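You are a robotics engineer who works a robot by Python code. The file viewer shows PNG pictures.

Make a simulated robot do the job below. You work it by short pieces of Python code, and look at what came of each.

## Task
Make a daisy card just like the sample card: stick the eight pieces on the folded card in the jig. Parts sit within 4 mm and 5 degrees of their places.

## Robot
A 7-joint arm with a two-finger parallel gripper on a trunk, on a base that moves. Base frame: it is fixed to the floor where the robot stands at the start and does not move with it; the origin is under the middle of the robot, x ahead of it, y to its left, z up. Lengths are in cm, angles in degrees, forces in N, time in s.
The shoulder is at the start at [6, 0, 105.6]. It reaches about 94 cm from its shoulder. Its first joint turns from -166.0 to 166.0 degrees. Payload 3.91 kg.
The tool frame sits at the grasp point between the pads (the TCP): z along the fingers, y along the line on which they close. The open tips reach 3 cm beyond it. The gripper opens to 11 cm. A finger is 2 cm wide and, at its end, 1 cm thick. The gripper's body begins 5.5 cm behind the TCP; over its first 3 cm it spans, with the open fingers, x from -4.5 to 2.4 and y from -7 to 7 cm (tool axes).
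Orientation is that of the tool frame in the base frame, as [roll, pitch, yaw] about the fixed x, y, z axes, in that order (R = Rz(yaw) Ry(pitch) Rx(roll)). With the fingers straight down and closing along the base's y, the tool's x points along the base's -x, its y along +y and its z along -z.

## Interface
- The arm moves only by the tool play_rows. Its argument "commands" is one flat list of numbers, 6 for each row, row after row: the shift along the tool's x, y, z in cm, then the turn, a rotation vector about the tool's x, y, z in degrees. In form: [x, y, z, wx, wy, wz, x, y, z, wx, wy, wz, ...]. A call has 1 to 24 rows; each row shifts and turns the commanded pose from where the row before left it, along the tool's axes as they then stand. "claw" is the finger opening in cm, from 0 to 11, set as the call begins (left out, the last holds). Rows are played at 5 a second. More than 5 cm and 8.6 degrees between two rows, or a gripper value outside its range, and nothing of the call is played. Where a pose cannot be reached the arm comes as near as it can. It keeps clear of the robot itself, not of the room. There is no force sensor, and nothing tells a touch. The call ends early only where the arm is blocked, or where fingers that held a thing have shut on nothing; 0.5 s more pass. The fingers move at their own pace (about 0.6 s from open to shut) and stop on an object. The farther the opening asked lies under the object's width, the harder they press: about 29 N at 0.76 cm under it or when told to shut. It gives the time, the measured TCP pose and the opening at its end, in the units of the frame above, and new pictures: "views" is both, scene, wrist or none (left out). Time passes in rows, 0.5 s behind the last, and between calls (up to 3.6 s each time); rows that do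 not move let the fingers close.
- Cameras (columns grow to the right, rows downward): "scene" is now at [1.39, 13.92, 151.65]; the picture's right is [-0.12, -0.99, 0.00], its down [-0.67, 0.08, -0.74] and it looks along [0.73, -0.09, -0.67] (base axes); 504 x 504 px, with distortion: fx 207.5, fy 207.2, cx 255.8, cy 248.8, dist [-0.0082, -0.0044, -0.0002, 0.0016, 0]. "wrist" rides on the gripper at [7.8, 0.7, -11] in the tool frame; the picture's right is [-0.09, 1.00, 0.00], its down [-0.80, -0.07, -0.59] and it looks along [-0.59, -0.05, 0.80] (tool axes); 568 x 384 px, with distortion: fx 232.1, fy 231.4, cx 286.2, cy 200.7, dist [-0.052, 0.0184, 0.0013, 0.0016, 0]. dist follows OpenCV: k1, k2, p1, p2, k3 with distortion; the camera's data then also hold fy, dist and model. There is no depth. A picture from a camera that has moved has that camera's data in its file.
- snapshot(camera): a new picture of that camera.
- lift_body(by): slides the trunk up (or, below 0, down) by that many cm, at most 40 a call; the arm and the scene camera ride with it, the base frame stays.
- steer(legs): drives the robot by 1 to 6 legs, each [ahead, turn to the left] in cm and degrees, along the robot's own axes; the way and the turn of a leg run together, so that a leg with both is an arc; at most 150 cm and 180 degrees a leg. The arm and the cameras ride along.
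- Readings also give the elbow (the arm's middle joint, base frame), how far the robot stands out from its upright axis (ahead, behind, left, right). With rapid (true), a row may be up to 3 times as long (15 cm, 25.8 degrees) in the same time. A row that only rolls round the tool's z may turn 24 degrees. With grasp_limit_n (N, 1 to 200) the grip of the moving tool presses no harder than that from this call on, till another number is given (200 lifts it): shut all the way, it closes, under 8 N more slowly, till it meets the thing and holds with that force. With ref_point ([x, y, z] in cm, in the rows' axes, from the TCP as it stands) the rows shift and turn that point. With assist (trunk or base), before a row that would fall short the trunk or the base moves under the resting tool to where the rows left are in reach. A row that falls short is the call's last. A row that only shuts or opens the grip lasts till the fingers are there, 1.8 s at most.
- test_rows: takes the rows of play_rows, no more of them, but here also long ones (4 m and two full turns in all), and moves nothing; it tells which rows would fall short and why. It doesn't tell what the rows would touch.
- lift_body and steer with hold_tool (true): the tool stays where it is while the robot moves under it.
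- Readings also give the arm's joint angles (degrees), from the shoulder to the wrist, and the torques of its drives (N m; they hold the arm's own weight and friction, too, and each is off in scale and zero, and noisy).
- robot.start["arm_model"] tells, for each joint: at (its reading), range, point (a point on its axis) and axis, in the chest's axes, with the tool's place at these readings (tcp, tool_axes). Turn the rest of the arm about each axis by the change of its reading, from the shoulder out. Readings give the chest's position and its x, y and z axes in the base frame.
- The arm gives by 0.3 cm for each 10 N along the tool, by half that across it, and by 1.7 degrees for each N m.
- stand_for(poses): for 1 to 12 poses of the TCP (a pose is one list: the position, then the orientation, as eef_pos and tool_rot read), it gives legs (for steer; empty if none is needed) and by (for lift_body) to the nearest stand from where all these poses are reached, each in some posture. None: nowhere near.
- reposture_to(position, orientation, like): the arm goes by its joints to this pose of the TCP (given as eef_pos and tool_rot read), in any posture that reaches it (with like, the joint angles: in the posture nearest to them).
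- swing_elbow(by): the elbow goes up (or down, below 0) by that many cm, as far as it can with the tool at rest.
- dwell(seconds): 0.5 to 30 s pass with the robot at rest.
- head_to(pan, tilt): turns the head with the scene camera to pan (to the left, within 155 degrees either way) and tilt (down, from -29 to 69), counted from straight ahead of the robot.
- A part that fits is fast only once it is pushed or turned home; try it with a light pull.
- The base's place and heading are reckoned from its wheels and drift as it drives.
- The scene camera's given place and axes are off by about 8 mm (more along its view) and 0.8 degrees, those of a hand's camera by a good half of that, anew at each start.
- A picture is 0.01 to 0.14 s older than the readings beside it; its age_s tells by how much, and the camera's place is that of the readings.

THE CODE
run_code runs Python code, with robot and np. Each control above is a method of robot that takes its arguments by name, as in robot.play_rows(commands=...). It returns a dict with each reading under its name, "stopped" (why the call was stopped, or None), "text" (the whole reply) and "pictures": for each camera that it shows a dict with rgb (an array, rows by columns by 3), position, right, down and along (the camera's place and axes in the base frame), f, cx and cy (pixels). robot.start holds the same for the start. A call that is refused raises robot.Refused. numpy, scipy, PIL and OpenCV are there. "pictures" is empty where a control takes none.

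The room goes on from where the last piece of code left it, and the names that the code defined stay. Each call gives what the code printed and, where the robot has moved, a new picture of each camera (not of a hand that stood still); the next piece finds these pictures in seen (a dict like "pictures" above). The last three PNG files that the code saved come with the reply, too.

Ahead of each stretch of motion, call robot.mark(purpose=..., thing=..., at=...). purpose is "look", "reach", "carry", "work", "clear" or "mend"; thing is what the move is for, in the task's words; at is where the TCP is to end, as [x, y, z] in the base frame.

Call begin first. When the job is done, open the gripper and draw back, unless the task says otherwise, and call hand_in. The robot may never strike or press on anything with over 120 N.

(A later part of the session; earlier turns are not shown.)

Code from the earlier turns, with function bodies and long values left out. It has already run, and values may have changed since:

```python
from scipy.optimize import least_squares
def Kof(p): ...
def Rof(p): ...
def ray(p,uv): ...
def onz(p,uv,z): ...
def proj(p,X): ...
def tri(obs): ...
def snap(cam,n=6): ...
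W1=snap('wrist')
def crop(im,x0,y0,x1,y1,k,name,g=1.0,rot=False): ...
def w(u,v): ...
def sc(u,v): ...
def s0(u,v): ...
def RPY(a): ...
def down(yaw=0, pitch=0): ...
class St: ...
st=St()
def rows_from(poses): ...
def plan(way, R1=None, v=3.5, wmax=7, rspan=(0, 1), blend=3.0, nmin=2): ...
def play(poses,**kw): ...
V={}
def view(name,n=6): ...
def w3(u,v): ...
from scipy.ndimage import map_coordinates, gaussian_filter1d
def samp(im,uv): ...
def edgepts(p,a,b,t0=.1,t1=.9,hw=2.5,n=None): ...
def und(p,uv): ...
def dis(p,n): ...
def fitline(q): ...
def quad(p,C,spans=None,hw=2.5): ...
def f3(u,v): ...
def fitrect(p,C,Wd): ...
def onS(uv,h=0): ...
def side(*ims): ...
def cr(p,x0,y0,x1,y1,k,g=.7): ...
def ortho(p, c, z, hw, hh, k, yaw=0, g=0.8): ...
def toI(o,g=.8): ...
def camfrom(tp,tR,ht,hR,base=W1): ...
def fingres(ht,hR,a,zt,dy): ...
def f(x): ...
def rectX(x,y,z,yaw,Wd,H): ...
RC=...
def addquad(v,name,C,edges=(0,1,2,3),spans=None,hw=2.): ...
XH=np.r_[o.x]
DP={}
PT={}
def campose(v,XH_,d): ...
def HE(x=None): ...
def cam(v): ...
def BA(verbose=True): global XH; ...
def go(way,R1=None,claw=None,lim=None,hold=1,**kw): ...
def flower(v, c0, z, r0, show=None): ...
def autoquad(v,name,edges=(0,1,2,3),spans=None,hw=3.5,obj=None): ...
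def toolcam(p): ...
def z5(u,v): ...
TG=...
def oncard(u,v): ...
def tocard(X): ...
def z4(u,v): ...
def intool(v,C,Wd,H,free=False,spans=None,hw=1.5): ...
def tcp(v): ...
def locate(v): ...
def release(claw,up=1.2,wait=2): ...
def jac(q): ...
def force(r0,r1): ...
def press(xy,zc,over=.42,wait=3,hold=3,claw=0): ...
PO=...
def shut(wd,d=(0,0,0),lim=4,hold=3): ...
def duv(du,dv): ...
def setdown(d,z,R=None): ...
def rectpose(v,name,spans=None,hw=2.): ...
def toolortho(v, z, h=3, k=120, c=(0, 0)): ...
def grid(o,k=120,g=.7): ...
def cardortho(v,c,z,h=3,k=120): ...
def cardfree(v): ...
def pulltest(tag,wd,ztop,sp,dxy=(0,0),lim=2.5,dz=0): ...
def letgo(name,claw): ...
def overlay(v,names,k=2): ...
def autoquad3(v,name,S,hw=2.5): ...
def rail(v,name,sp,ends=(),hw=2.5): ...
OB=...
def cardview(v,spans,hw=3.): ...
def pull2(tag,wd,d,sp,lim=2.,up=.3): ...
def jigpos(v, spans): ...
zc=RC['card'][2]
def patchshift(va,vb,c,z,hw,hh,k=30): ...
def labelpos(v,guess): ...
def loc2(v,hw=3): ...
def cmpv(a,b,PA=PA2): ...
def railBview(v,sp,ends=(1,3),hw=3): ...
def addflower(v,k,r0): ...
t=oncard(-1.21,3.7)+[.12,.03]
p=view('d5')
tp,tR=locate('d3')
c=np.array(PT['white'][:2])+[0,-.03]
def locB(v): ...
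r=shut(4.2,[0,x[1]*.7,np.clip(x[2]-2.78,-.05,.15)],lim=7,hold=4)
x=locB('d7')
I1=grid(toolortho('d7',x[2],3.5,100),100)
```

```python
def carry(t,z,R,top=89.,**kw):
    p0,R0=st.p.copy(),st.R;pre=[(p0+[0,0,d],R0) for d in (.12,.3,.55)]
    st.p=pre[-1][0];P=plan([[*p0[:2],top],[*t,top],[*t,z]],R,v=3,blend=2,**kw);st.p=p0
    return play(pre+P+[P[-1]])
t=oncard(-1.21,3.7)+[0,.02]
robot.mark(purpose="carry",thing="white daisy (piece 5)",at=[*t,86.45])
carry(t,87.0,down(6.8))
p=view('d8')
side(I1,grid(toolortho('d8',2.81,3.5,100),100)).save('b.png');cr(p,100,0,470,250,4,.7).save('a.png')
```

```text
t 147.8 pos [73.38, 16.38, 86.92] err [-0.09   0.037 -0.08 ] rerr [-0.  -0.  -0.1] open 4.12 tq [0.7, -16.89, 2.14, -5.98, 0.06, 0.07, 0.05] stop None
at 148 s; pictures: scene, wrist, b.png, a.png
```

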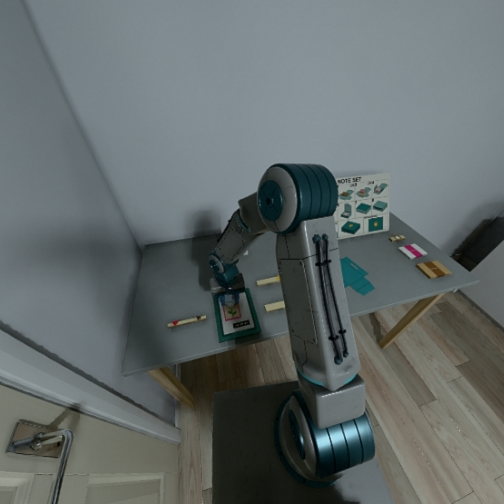

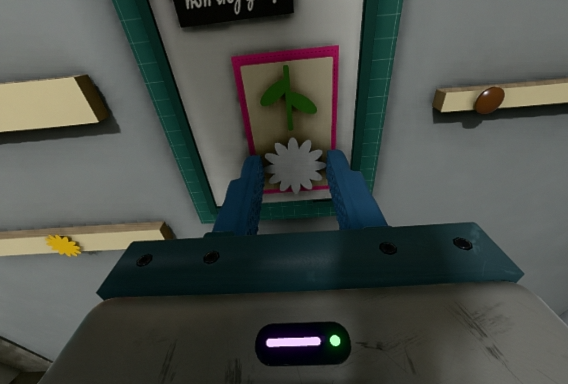

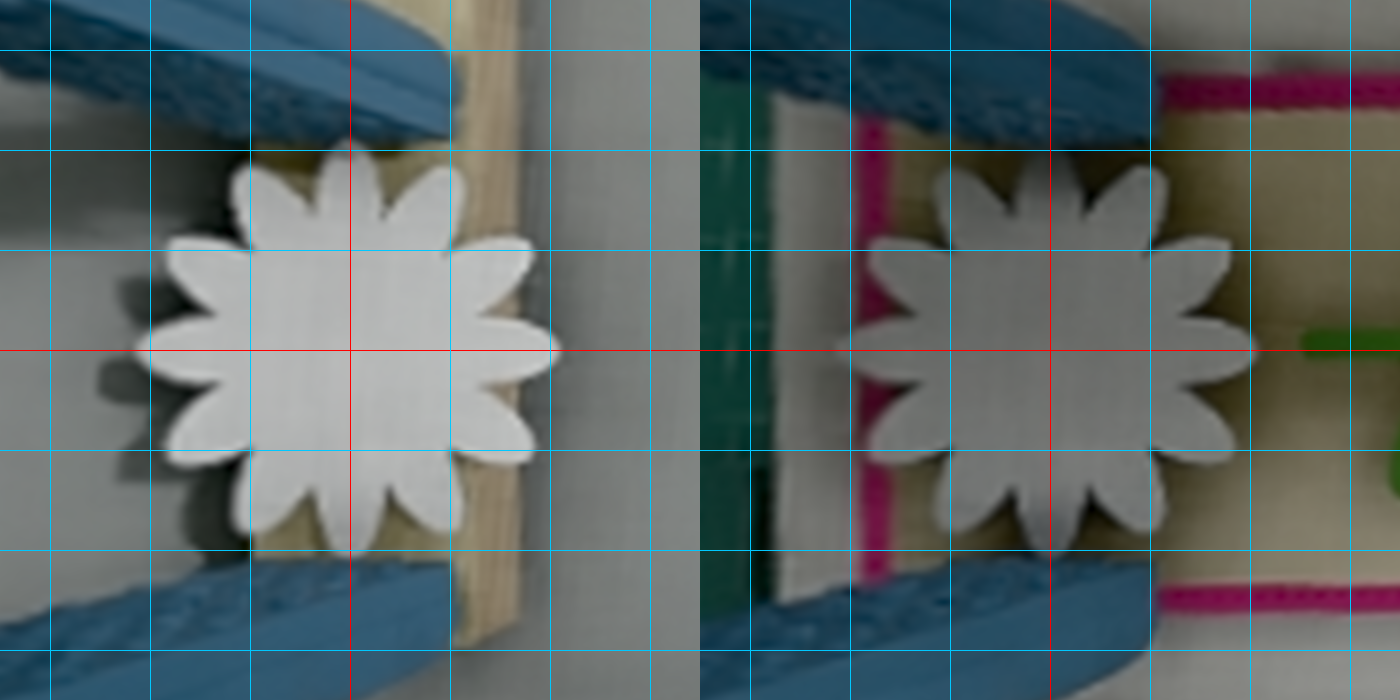

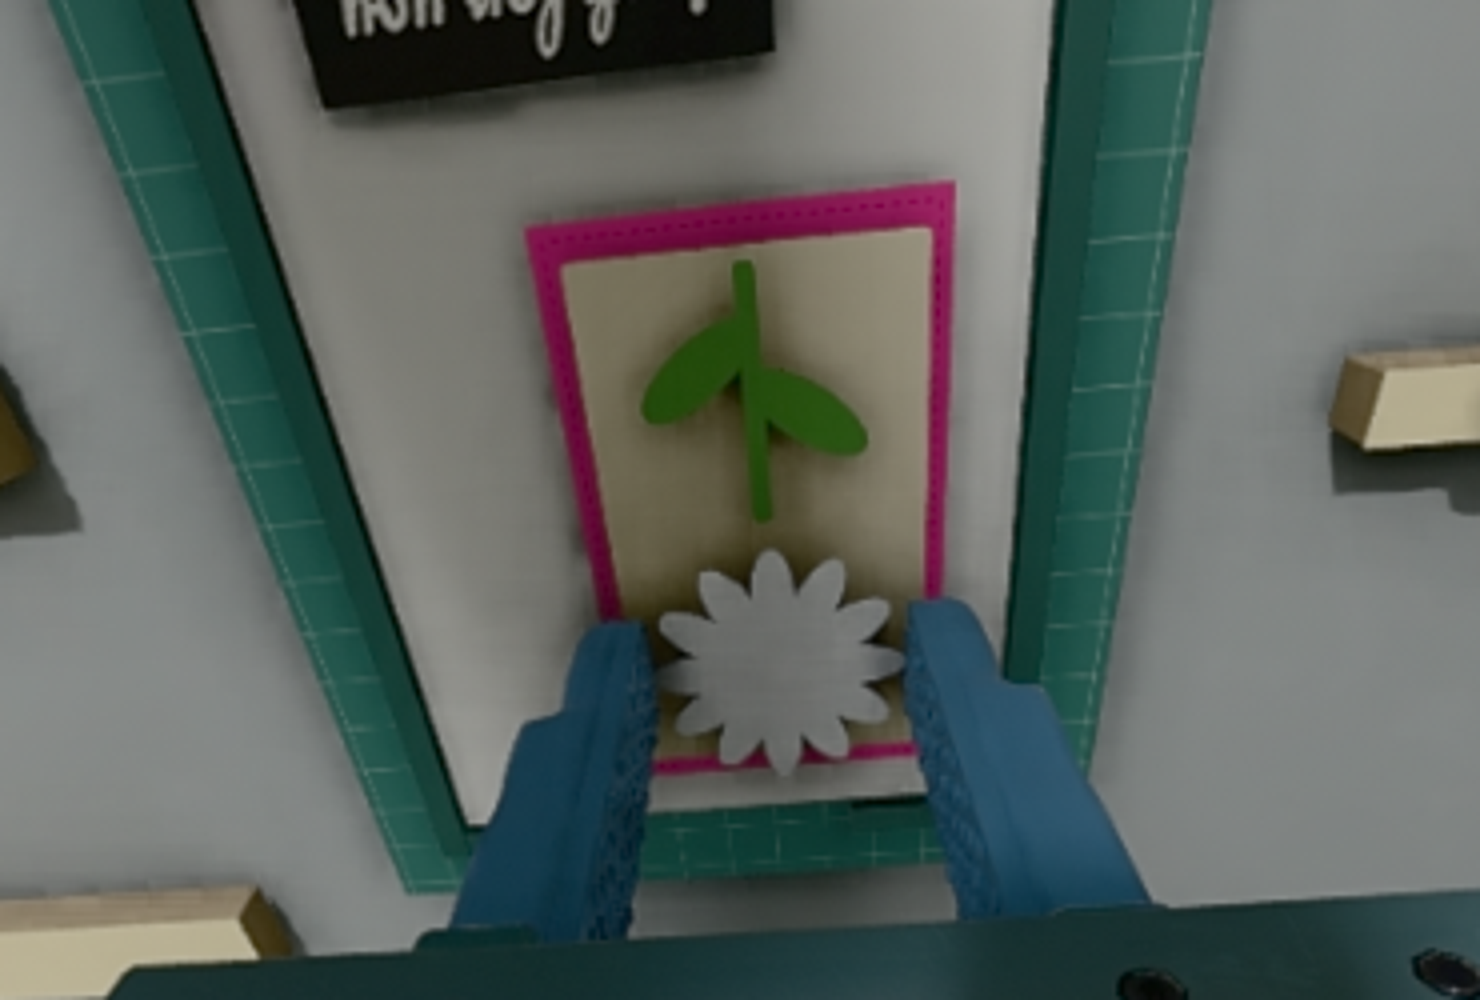

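```python
def locate(v,yawsd=.4):
    obs=[o for o in OB if o[0]==v];N=[np.c_[und(W1,o[3]),np.ones(2)] for o in obs];ht,hR=HE()
    def f(d):
        c=camfrom(*campose(v,XH,d),ht,hR);Rm=np.array([c['right'],c['down'],c['along']]);e=[]
        for (_,k,i,q),n in zip(obs,N):
            X=rectX(*RC[k]);l=Rm@np.cross(X[i]-c['position'],X[(i+1)%4]-c['position']);e.append(n@l/np.linalg.norm(l[:2])*232)
        e+=[proj(c,PT[k])[0]-uv for vv,k,uv in PO if vv==v]
        return np.r_[np.concatenate(e)/.25,d/[.1,.1,.1,.07,.07,yawsd]]
    o=least_squares(f,np.zeros(6),loss='soft_l1',f_scale=2);DP[v]=o.x;tp,tR=tcp(v)
    print(v,'-cmd',tp-V[v]['cp'],'uv',tocard(tp),'h',round(tp[2]-3-RC['card'][2],3),'yaw',round((tR.as_euler('xyz',degrees=True)[2]-RC['card'][3]+45)%90-45,2),'res',(o.fun[:-6]*.25).round(1))
    return tp,tR
spD={1:[(.25,.55),(.6,.97)],2:[(.45,.7)],3:[(.27,.5),(.5,.75)]}
def locD(v,new=True):
    if new:view(v)
    cardview(v,spD,3.5);autoquad3(v,'magP',{0:[(.05,.95)]},3);return locate(v)
tp,tR=locD('d8',False)
d=np.array([-1.21,3.68])-tocard(tp+tR.apply([-.02,0,2.8]));print(d)
setdown(duv(*d),st.p[2]-(tp[2]-3-zc-.60))
tp,tR=locD('d9');u=tocard(tp+tR.apply([-.02,0,2.8]));h=tp[2]-3-zc;print(u,h)
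if np.linalg.norm(u-TG['white'])<.12 and h<.68 and u[1]>3.6:
    robot.mark(purpose="clear",thing="white daisy (piece 5)",at=list(st.p+[0,0,1]))
    release(4.9,up=1.0)
    locD('d10');grid(cardortho('d10',TG['white'],zc+.75)).save('b.png')
```

```text
d8 -cmd [ 0.022  0.038 -0.087] uv [-1.265  3.729] h 1.045 yaw -0.42 res [-0.1 -0.   0.   0.1  0.1 -0.   0.1 -0.1  0.1 -0.1  0.1 -0.1]
[ 0.056 -0.071]
t 148.9 pos [73.4, 16.36, 86.45] err [-0.006  0.081 -0.105] rerr [ 0.012 -0.099 -0.1  ] open 4.12 tq [0.41, -17.45, 2.29, -5.68, 0.04, 0.17, 0.11] stop None
d9 -cmd [ 0.061 -0.017 -0.015] uv [-1.15  3.69] h 0.672 yaw -0.4 res [-0.   0.   0.   0.1 -0.1 -0.   0.1  0.1  0.  -0.   0.  -0.1]
[-1.149  3.712] 0.6716570378690534
t 150.3 pos [73.41, 16.31, 87.33] err [ 0.004  0.031 -0.225] rerr [ 0.012 -0.099 -0.1  ] open 4.91 tq [0.35, -16.9, 2.3, -6.24, 0.14, 0.21, 0.1] stop None
d10 -cmd [ 0.055 -0.043 -0.111] uv [-1.124  3.681] h 1.576 yaw -0.4 res [-0.1  0.  -0.   0.1 -0.  -0.1  0.1 -0.   0.1 -0.1  0.1 -0.1]
at 150 s; pictures: scene, wrist, b.png
```

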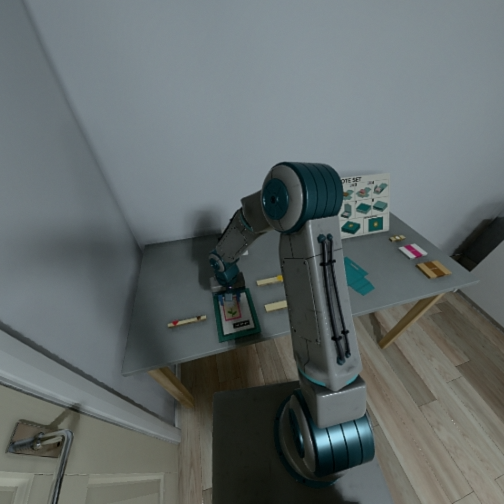

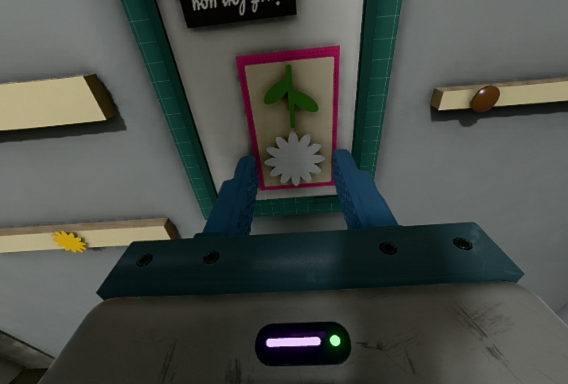

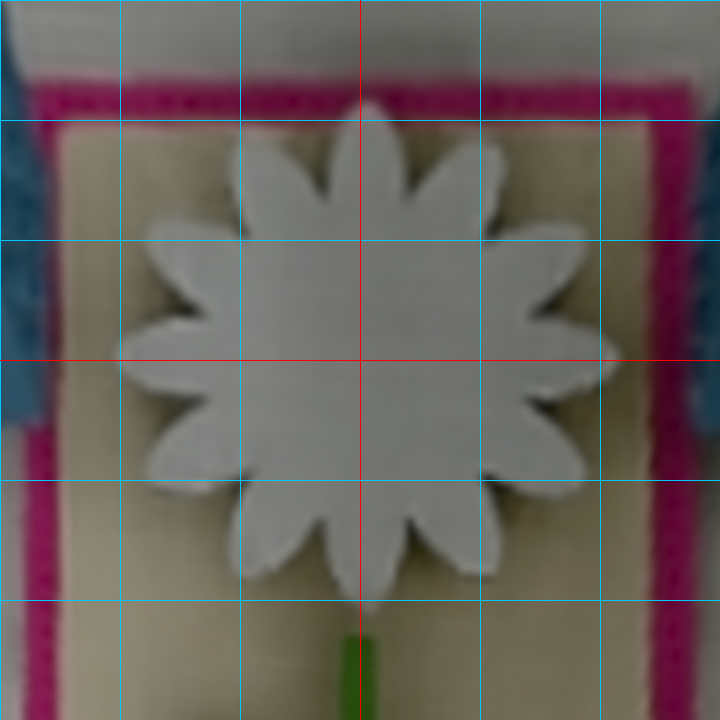

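```python
robot.mark(purpose="work",thing="press the white daisy home",at=[*st.p[:2],86.64])
press(st.p[:2],86.64,over=1.2,wait=2,hold=12)
c=np.array(PT['yel'][:2])+duv(-.05,0)[:2]+[-.02,-.02]
robot.mark(purpose="reach",thing="yellow flower (piece 6)",at=[*c,86.18])
play([(np.r_[st.p[:2],z],st.R) for z in (86.0,86.6,87.3)])
go([[*st.p[:2],89.3],[*c,89.3],[*c,86.9]],down(6.85),claw=4.1,v=3.5,blend=2)
def locY(v):
    view(v);railBview(v,[(1,5.5),(14.5,21.3)],(1,3));F=flower(v,PT['yel'],83.37,1.6)
    tp,tR=locate(v,.1);F=flower(v,PT['yel'],83.37,1.6);x=tR.inv().apply(np.r_[F[1],83.37]-tp);print(x,F[2:]);return x
x=locY('y1');cr(V['y1'],0,0,568,250,3,.8).save('a.png')
```

```text
t 154.5 pos [73.35, 16.29, 86.52] err [-0.056  0.011  1.08 ] rerr [ 0.135 -0.286 -0.1  ] open 0.0 tq [-0.14, -5.72, 0.44, -1.4, 0.03, -0.65, 0.11] stop None
force [  1.465   1.403 -28.167]
t 155.6 pos [73.44, 16.28, 87.38] err [0.034 0.001 0.08 ] rerr [-0.099 -0.012 -0.1  ] open 0.0 tq [-0.02, -16.72, 2.23, -6.03, -0.01, 0.08, 0.16] stop None
t 158.2 pos [82.82, -4.92, 86.65] err [ 0.066 -0.072 -0.25 ] rerr [-0.099 -0.012 -0.15 ] open 4.11 tq [-0.02, -19.26, 2.47, -6.29, -0.03, 0.01, 0.14] stop None
y1 -cmd [ 0.001 -0.018 -0.223] uv [20.937 10.387] h 0.808 yaw -0.19 res [-0.  -0.  -0.1 -0.  -0.1 -0.1  0.1 -0.1 -0.   0.   0.  -0. ]
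[-0.059  0.012  3.307] (np.float64(-8.132714943588878), np.float64(1.3384885199471042), np.float64(1.5253714285714286))
at 158 s; pictures: scene, wrist, a.png
```

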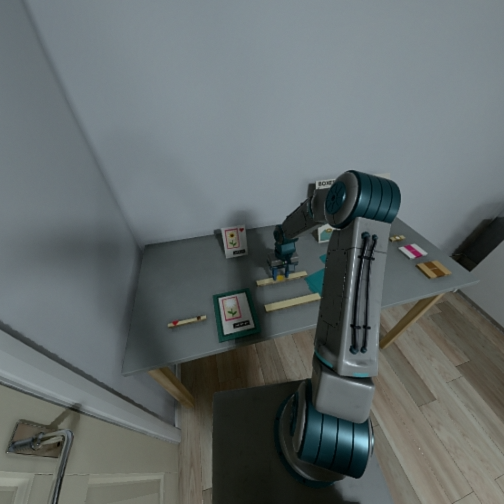

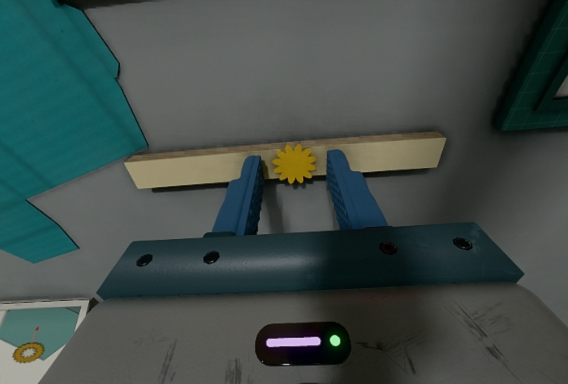

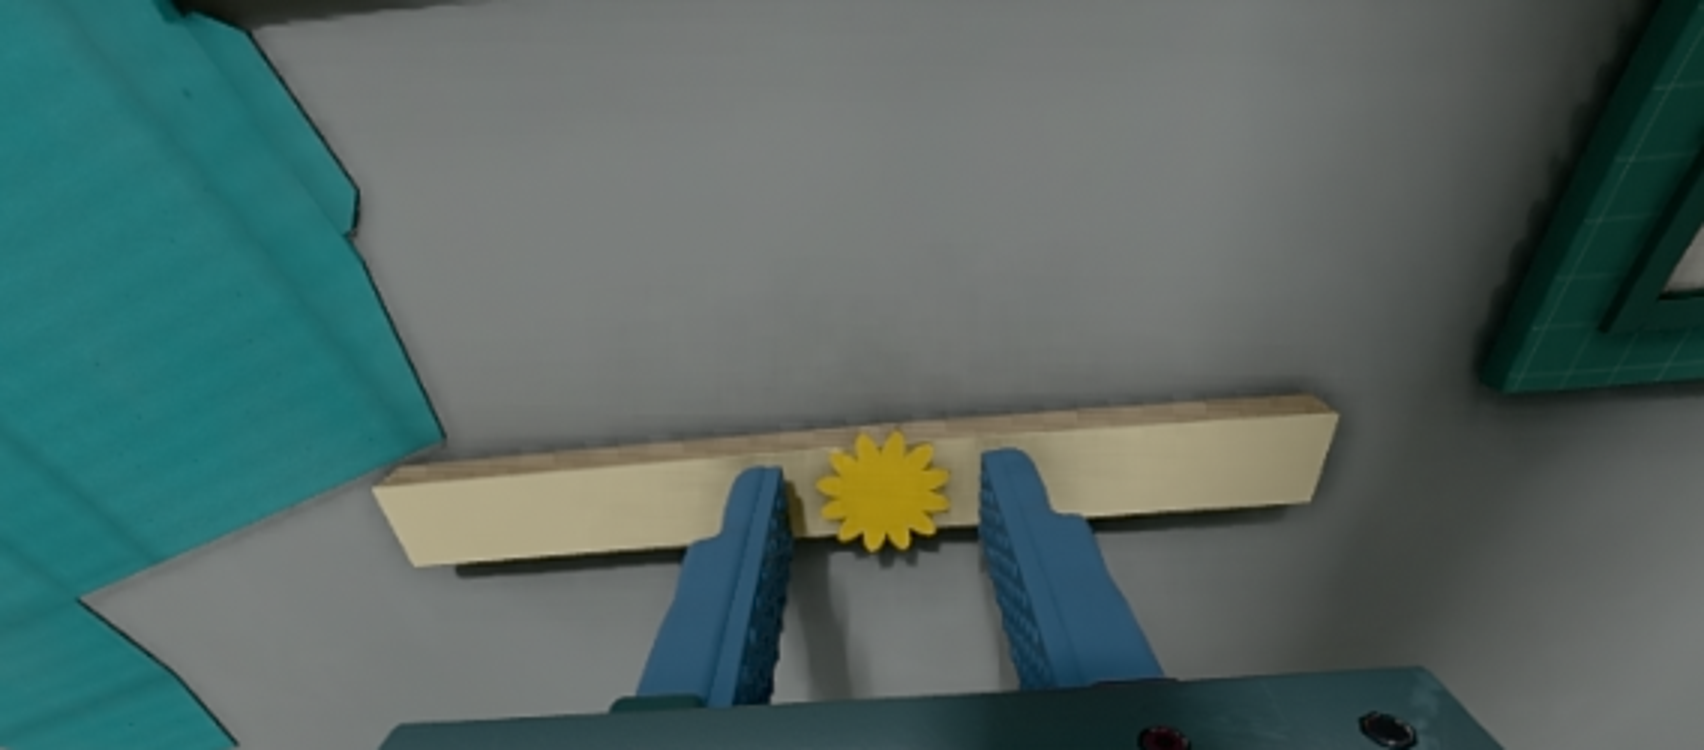

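```python
go([st.p+st.R.apply([x[0]*.7,0,x[2]-2.79])],v=.4)
x=locY('y2')
assert abs(x[:2]).max()<.25
r=shut(3.0,[0,x[1]*.7,np.clip(x[2]-2.79,-.03,.2)],lim=7,hold=4)
view('y3');railBview('y3',[(1,5.5),(14.5,21.3)],(1,3));tp,tR=locate('y3',.1);zy=tp[2]-83.37;print(zy)
I1=grid(toolortho('y3',zy,3,100),100);I1.save('b.png')
assert 2.7<r['opening']<3.2 and zy<2.85
t=oncard(-1.18,3.69)+[-.03,0]
robot.mark(purpose="carry",thing="yellow flower (piece 6)",at=[*t,86.7])
carry(t,87.2,down(7.0))
tp,tR=locD('y4')
side(I1,grid(toolortho('y4',zy,3,100),100)).save('b.png');cr(V['y4'],100,0,470,250,4,.7).save('a.png')
```

```text
t 159.0 pos [82.73, -4.93, 86.3] err [-0.065 -0.087 -0.083] rerr [-0.099 -0.012 -0.15 ] open 4.11 tq [0.23, -19.17, 2.46, -6.6, -0.02, 0.1, 0.14] stop None
y2 -cmd [-0.012 -0.015 -0.099] uv [20.932 10.416] h 0.415 yaw -0.21 res [-0.  -0.   0.1 -0.   0.  -0.1  0.1  0.   0.   0.  -0.1  0.1]
[-0.017  0.013  2.913] (np.float64(-8.225845695639565), np.float64(1.3386087373359552), np.float64(1.52))
t 160.0 pos [82.65, -4.82, 86.23] err [-0.144  0.014 -0.029] rerr [-0.088 -0.111 -0.15 ] open 2.96 tq [-0.01, -19.51, 2.49, -6.31, 0.0, 0.07, 0.13] stop None
y3 -cmd [-0.088 -0.034 -0.118] uv [20.933 10.338] h 0.272 yaw -0.19 res [-0.1  0.  -0.  -0.1 -0.1 -0.  -0.2  0.1  0.   0.  -0.   0.1]
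2.7710175841971108
t 163.7 pos [73.43, 16.37, 87.19] err [-0.003  0.078 -0.01 ] rerr [-0.087 -0.111 -0.3  ] open 2.96 tq [0.74, -17.13, 2.49, -5.42, 0.15, 0.04, 0.05] stop None
y4 -cmd [0.003 0.126 0.014] uv [-1.309  3.678] h 1.346 yaw -0.29 res [-0.  -0.   0.   0.   0.1 -0.  -0.   0.  -0.  -0.   0.1 -0. ]
at 164 s; pictures: scene, wrist, b.png, a.png
```

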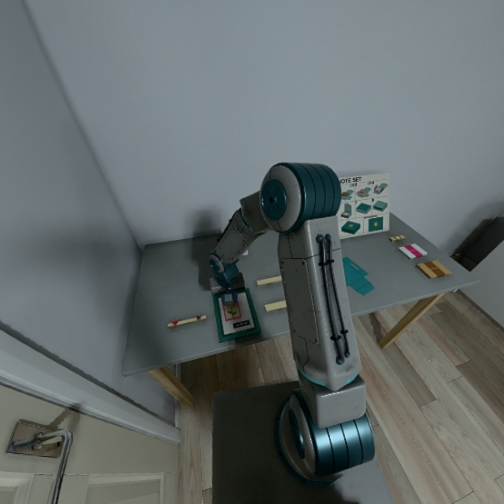

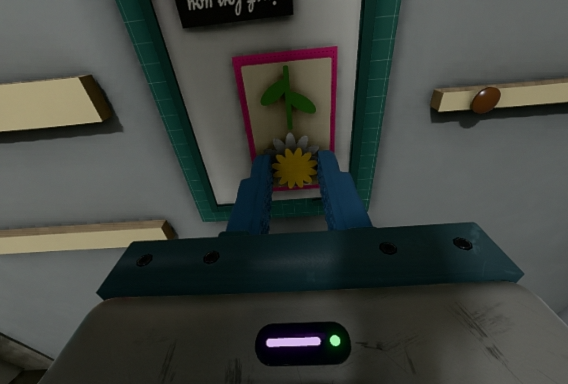

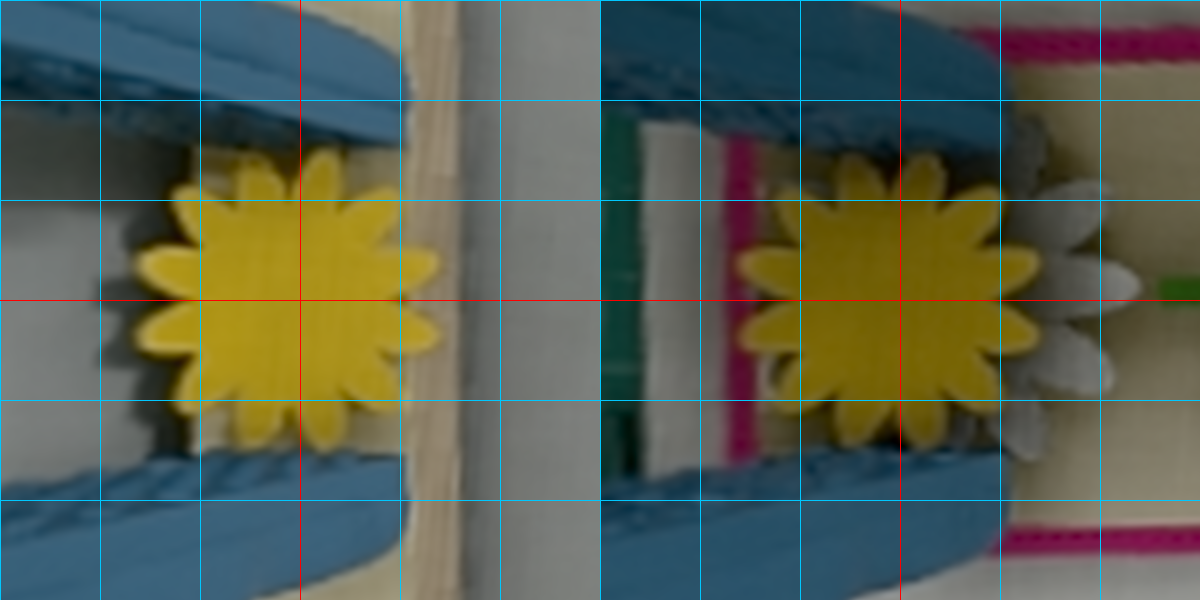

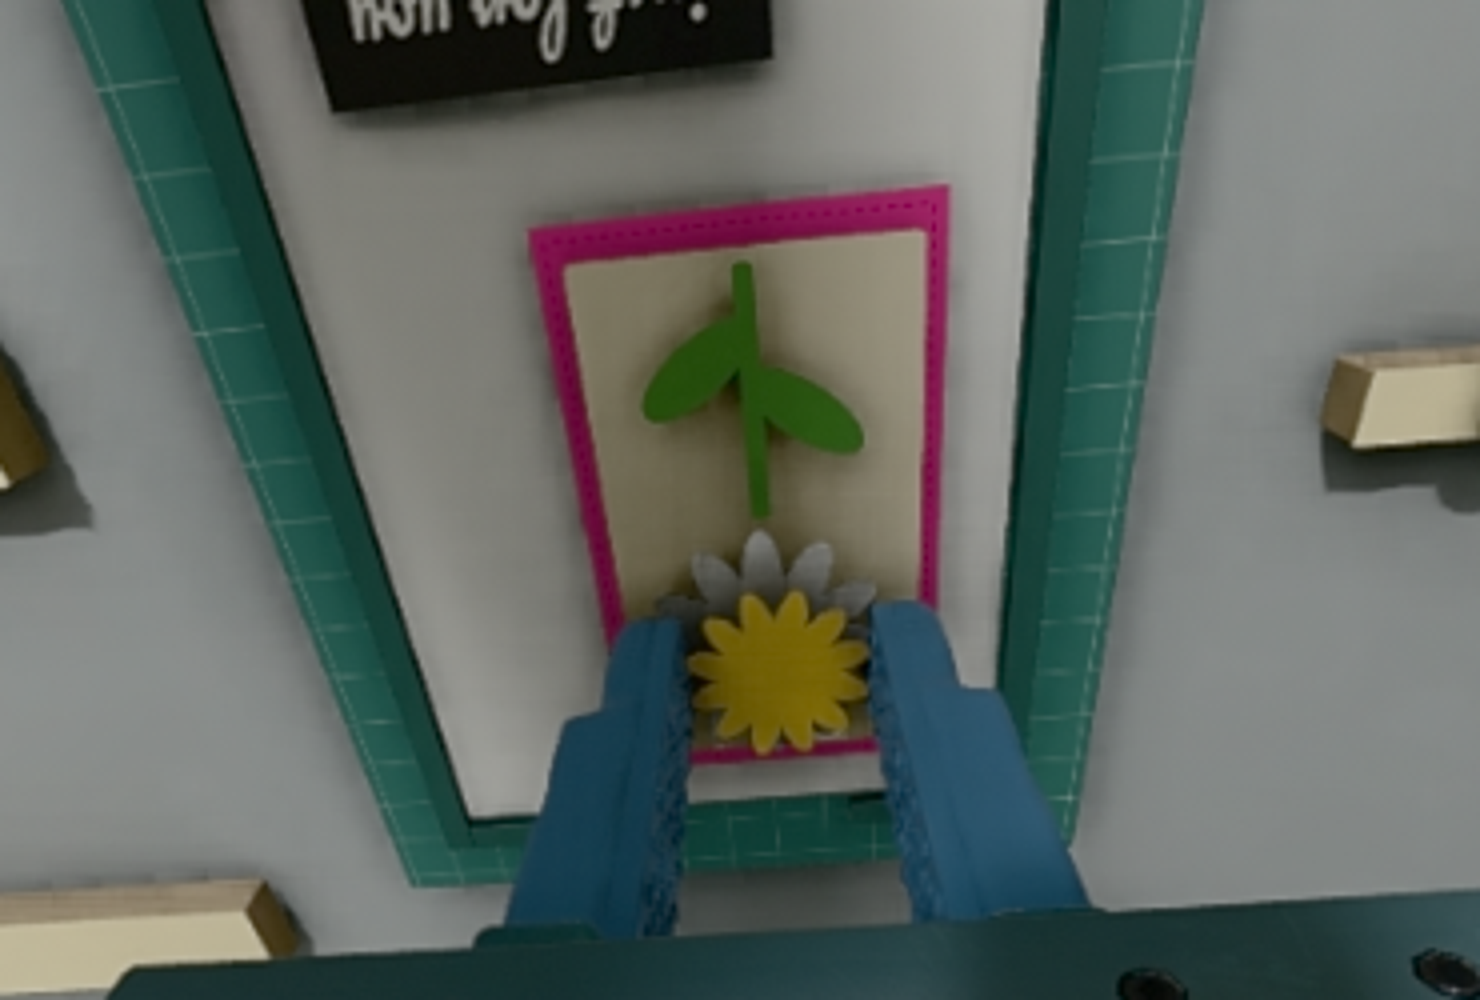

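```python
o_=[-.115,0,2.77]
d=np.array([-1.19,3.69])-tocard(tp+tR.apply(o_));print(d)
setdown(duv(*d),st.p[2]-(tp[2]-3-zc-.85))
tp,tR=locD('y5');u=tocard(tp+tR.apply(o_));h=tp[2]-3-zc;print(u,h)
if np.linalg.norm(u-[-1.18,3.7])<.13 and h<.93:
    robot.mark(purpose="clear",thing="yellow flower (piece 6)",at=list(st.p+[0,0,1]))
    release(3.7,up=1.0)
    tp,tR=locD('y6');grid(cardortho('y6',TG['white'],zc+.99)).save('b.png')
print(tocard(onz(cam('y4'),(485.5,99),83.4)),onz(cam('y4'),(485.5,99),83.4))
side(toI(ortho(cam('l6'),[68,32],83.37,7,2.5,100,6.85)),).save('a.png')
```

```text
[ 0.115 -0.108]
t 165.0 pos [73.48, 16.19, 86.59] err [ 0.14   0.025 -0.114] rerr [-0.087 -0.111 -0.3  ] open 2.96 tq [0.15, -15.78, 2.16, -5.28, 0.08, 0.13, 0.1] stop None
y5 -cmd [ 0.038  0.111 -0.012] uv [-1.175  3.604] h 0.824 yaw -0.31 res [-0.1 -0.   0.   0.1 -0.   0.   0.1 -0.  -0.  -0.   0.1 -0.1]
[-1.171  3.725] 0.8240282663654028
t 166.4 pos [73.31, 16.38, 87.54] err [-0.03   0.215 -0.164] rerr [-0.087 -0.111 -0.3  ] open 3.74 tq [0.14, -16.86, 2.43, -5.73, 0.12, 0.19, 0.11] stop None
y6 -cmd [ 0.027  0.091 -0.109] uv [-1.156  3.59 ] h 1.727 yaw -0.13 res [-0.   0.   0.   0.   0.  -0.  -0.   0.   0.   0.   0.1 -0. ]
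[[-13.054   0.511]] [[68.888 27.701 83.4  ]]
at 166 s; pictures: scene, wrist, b.png, a.png
```

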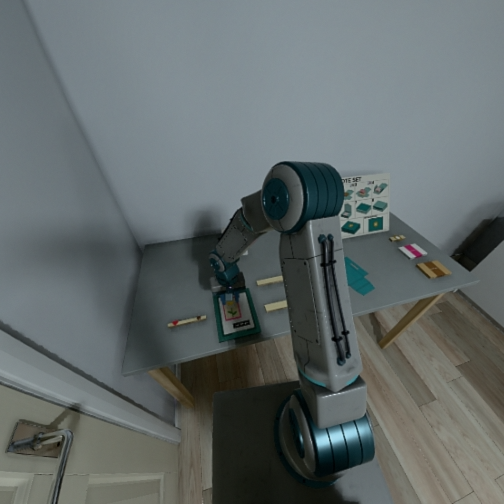

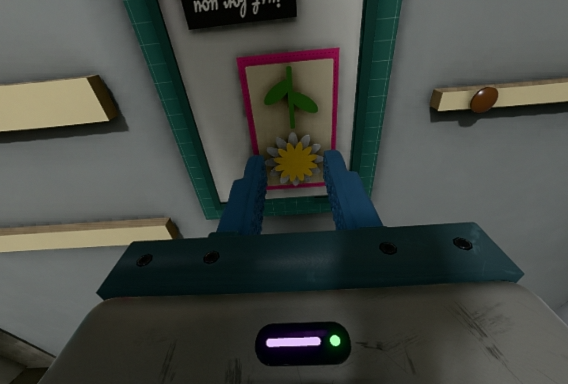

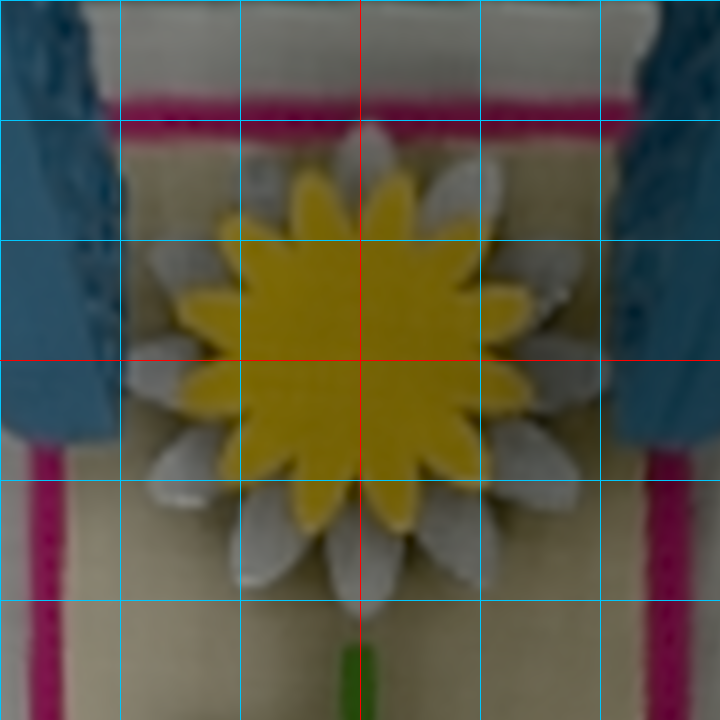

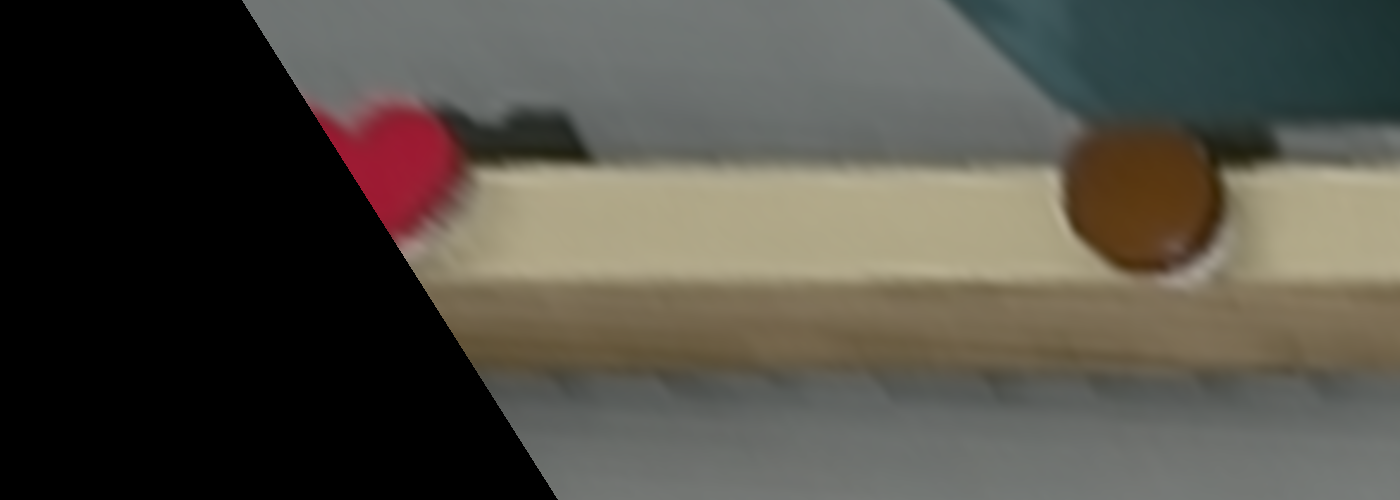

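```python
robot.mark(purpose="work",thing="press the yellow flower home",at=[*st.p[:2],86.88])
press(st.p[:2]+duv(-.06,.12)[:2],86.88,over=1.2,wait=2,hold=12)
c=np.array([68.95,27.65])+[0,-.05]
robot.mark(purpose="reach",thing="brown flower centre (piece 7)",at=[*c,86.18])
play([(np.r_[st.p[:2],z],st.R) for z in (86.25,86.85,87.5)])
go([[*st.p[:2],89.3],[*c,89.3],[*c,87.1]],down(6.95),claw=2.7,v=3.,blend=2)
p=view('b1');cr(p,0,0,568,250,3,.8).save('a.png')
cardview('b1',{3:[(.1,.9)],2:[(.1,.9)],0:[(.1,.9)]},3.5)
grid(ortho(cam('b1'),[68.4,32],83.05,8,2.5,90,6.85),90).save('b.png')
```

```text
t 170.3 pos [73.48, 16.34, 86.75] err [0.028 0.101 1.07 ] rerr [ 0.048 -0.397 -0.2  ] open 0.01 tq [0.03, -6.24, 0.27, -1.39, 0.0, -0.62, 0.12] stop None
force [  2.272   0.801 -27.078]
t 171.4 pos [73.37, 16.42, 87.38] err [-0.082  0.181 -0.12 ] rerr [ 0.111 -0.087 -0.3  ] open 0.01 tq [0.86, -16.53, 2.31, -6.24, 0.05, 0.18, 0.04] stop None
t 173.4 pos [68.93, 27.76, 86.86] err [-0.02  0.16 -0.24] rerr [-0.099 -0.012 -0.25 ] open 2.69 tq [0.88, -17.79, 1.96, -5.71, 0.03, 0.02, 0.05] stop None
at 173 s; pictures: scene, wrist, a.png, b.png
```

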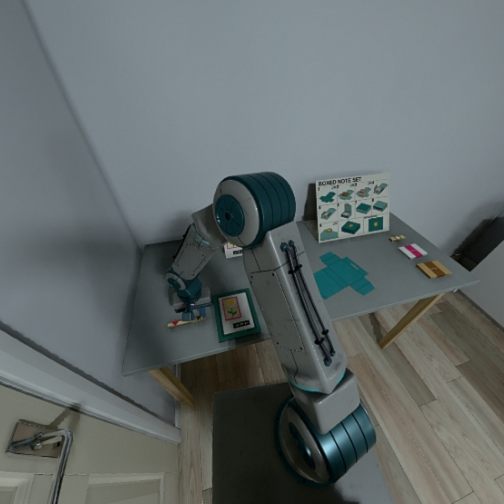

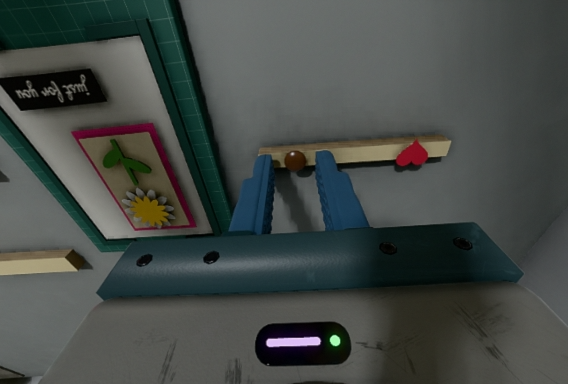

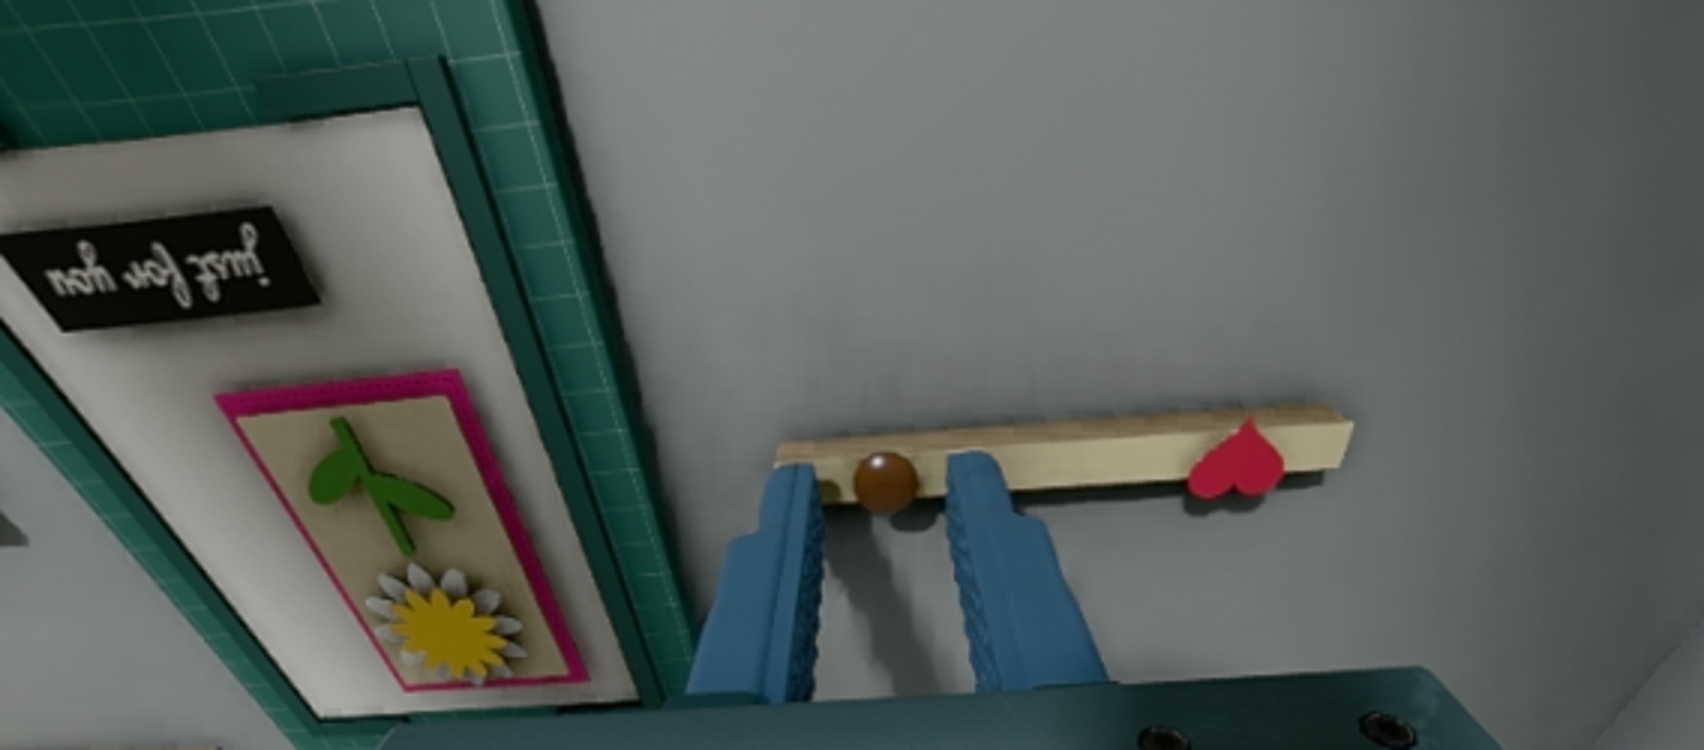

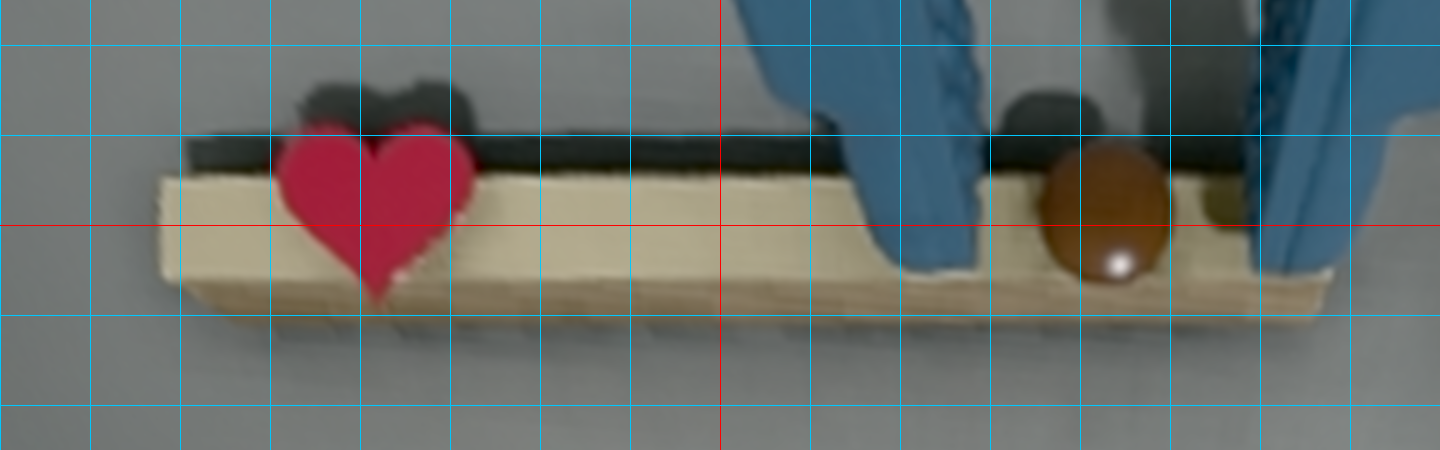

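```python
spC={3:[(.1,.5),(.5,.9)],2:[(.3,.7)],0:[(.3,.7)],1:[(.4,.9)]}
def locC(v,new=True):
    if new:view(v)
    cardview(v,spC,3.5);return locate(v)
def circle(v,c0,z,r0,intool_=False):
    c=toolcam(V[v]) if intool_ else cam(v);th=np.radians(np.arange(0,360,5.));c0=np.array(c0[:2],float);rr=np.linspace(.55*r0,1.4*r0,90);D=np.c_[np.cos(th),np.sin(th)]
    for it in range(4):
        X=c0+rr[None,:,None]*D[:,None];im=samp(c['avg'],proj(c,np.c_[X.reshape(-1,2),np.full(X.size//2,z)]).reshape(X.shape))
        R=rr[np.linalg.norm(gaussian_filter1d(im,4,axis=1,order=1),axis=2).argmax(1)];A=np.c_[np.ones(len(th)),D]
        k=least_squares(lambda k:A@k-R,[r0,0,0],loss='cauchy',f_scale=.04).x;c0=c0+k[1:]
    return c0,k[0]
tp,tR=locC('b1',False);cb,rb=circle('b1',[68.9,27.7],83.36,.71);x=tR.inv().apply(np.r_[cb,83.37]-tp);print(cb,rb,x)
print('rail',tocard(onz(cam('b1'),[w3(1353,421),w3(1338,467),w3(775,464)],83.05)),'button',tocard(cb),'heart',tocard(onz(cam('b1'),[w3(1249,419),w3(1235,486)],83.37)))
go([st.p+st.R.apply([x[0]*.8,x[1]*.8,x[2]-2.77])],v=.5)
tp,tR=locC('b2');cb,rb=circle('b2',cb,83.36,.71);x=tR.inv().apply(np.r_[cb,83.37]-tp);print(cb,rb,x)
assert abs(x[:2]).max()<.25
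r=shut(1.42,[0,x[1]*.7,np.clip(x[2]-2.78,-.03,.2)],lim=7,hold=4)
tp,tR=locC('b3');zb=tp[2]-83.36;print(zb);I1=grid(toolortho('b3',zb,2,150),150);I1.save('b.png')
```

```text
b1 -cmd [ 0.002  0.053 -0.066] uv [-12.999   0.568] h 1.166 yaw -0.12 res [-0.  -0.   0.   0.  -0.1  0.   0.1 -0.1 -0.   0. ]
[68.947 27.731] 0.7731121259801034 [0.    0.083 3.664]
rail [[-23.594  -0.051]
 [-23.619   1.087]
 [-10.563   0.004]] button [-13.076   0.573] heart [[-21.046  -0.406]
 [-21.119   1.237]]
t 174.0 pos [68.98, 27.6, 86.19] err [ 0.038 -0.066 -0.016] rerr [-0.   -0.   -0.25] open 2.69 tq [0.3, -16.4, 2.36, -5.52, 0.1, -0.14, 0.11] stop None
b2 -cmd [0.039 0.062 0.23 ] uv [-13.07    0.606] h 0.568 yaw -0.07 res [ 0.2  0.2  0.1  0.1 -0.9 -0.9 -0.1 -0.2  0.8  0.6]
[69.02  27.835] 0.7859293443084907 [-0.047  0.096  3.066]
t 175.2 pos [69.07, 27.7, 86.17] err [ 0.136 -0.033  0.164] rerr [-0.   -0.   -0.25] open 1.47 tq [0.14, -14.11, 2.15, -4.66, 0.2, -0.08, 0.07] stop None
b3 -cmd [0.073 0.091 0.404] uv [-13.161   0.643] h 0.541 yaw -0.07 res [ 0.2  0.1  0.1  0.1 -0.8 -0.7 -0.1 -0.2  0.6  0.6]
3.049506294444356
at 175 s; pictures: scene, wrist, b.png
```

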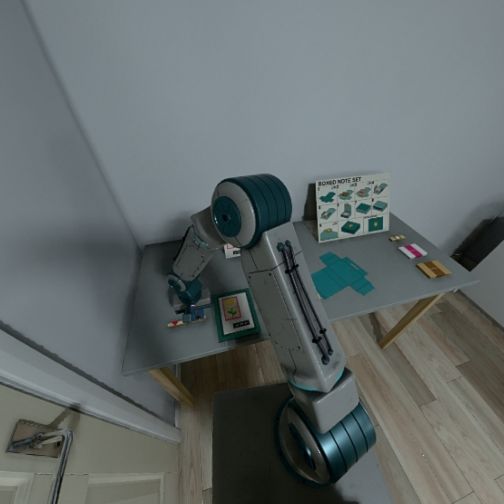

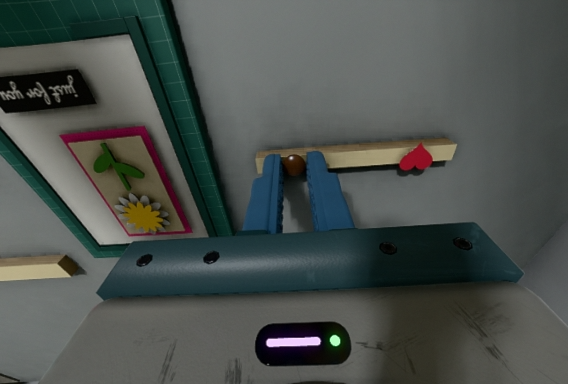

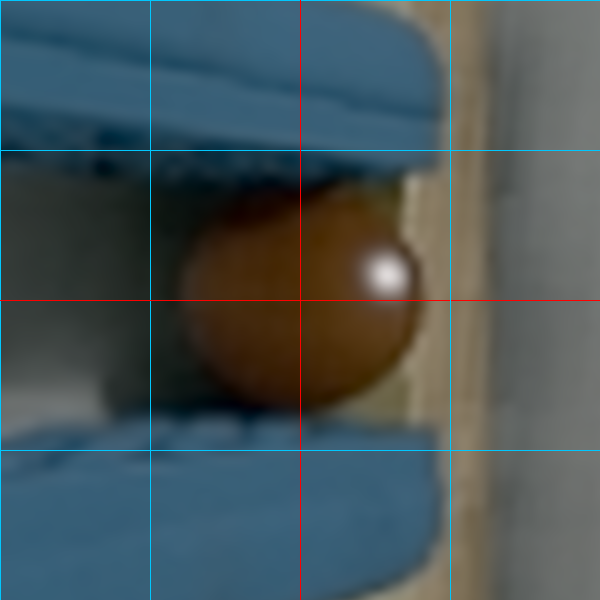

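```python
play([(st.p+[0,0,.19],st.R)]*2)
t=oncard(-1.21,3.71)+[-.03,-.08]
robot.mark(purpose="carry",thing="brown flower centre (piece 7)",at=[*t,86.95])
carry(t,87.45,down(7.0))
tp,tR=locD('b4');cb,rb=circle('b4',[0,0],2.77,.72,True);print(cb,rb)
side(grid(toolortho('b3',2.77,2,150),150),grid(toolortho('b4',2.77,2,150),150)).save('b.png');cr(V['b4'],100,0,470,250,4,.7).save('a.png')
```

```text
t 175.7 pos [69.07, 27.71, 86.17] err [ 0.136 -0.023 -0.026] rerr [-0.012  0.099 -0.25 ] open 1.46 tq [0.16, -16.26, 1.93, -5.22, -0.02, -0.11, 0.19] stop None
t 178.4 pos [73.66, 16.29, 87.17] err [ 0.21   0.046 -0.28 ] rerr [-0.012  0.099 -0.3  ] open 1.44 tq [-0.16, -17.3, 1.87, -5.7, -0.04, 0.01, 0.16] stop None
b4 -cmd [ 0.061  0.133 -0.146] uv [-1.259  3.747] h 1.435 yaw -0.21 res [ 0.   0.  -0.   0.  -0.1  0.  -0.1 -0.   0.   0.   0.  -0.1]
[0.139 0.016] 0.7478013407329835
at 178 s; pictures: scene, wrist, b.png, a.png
```

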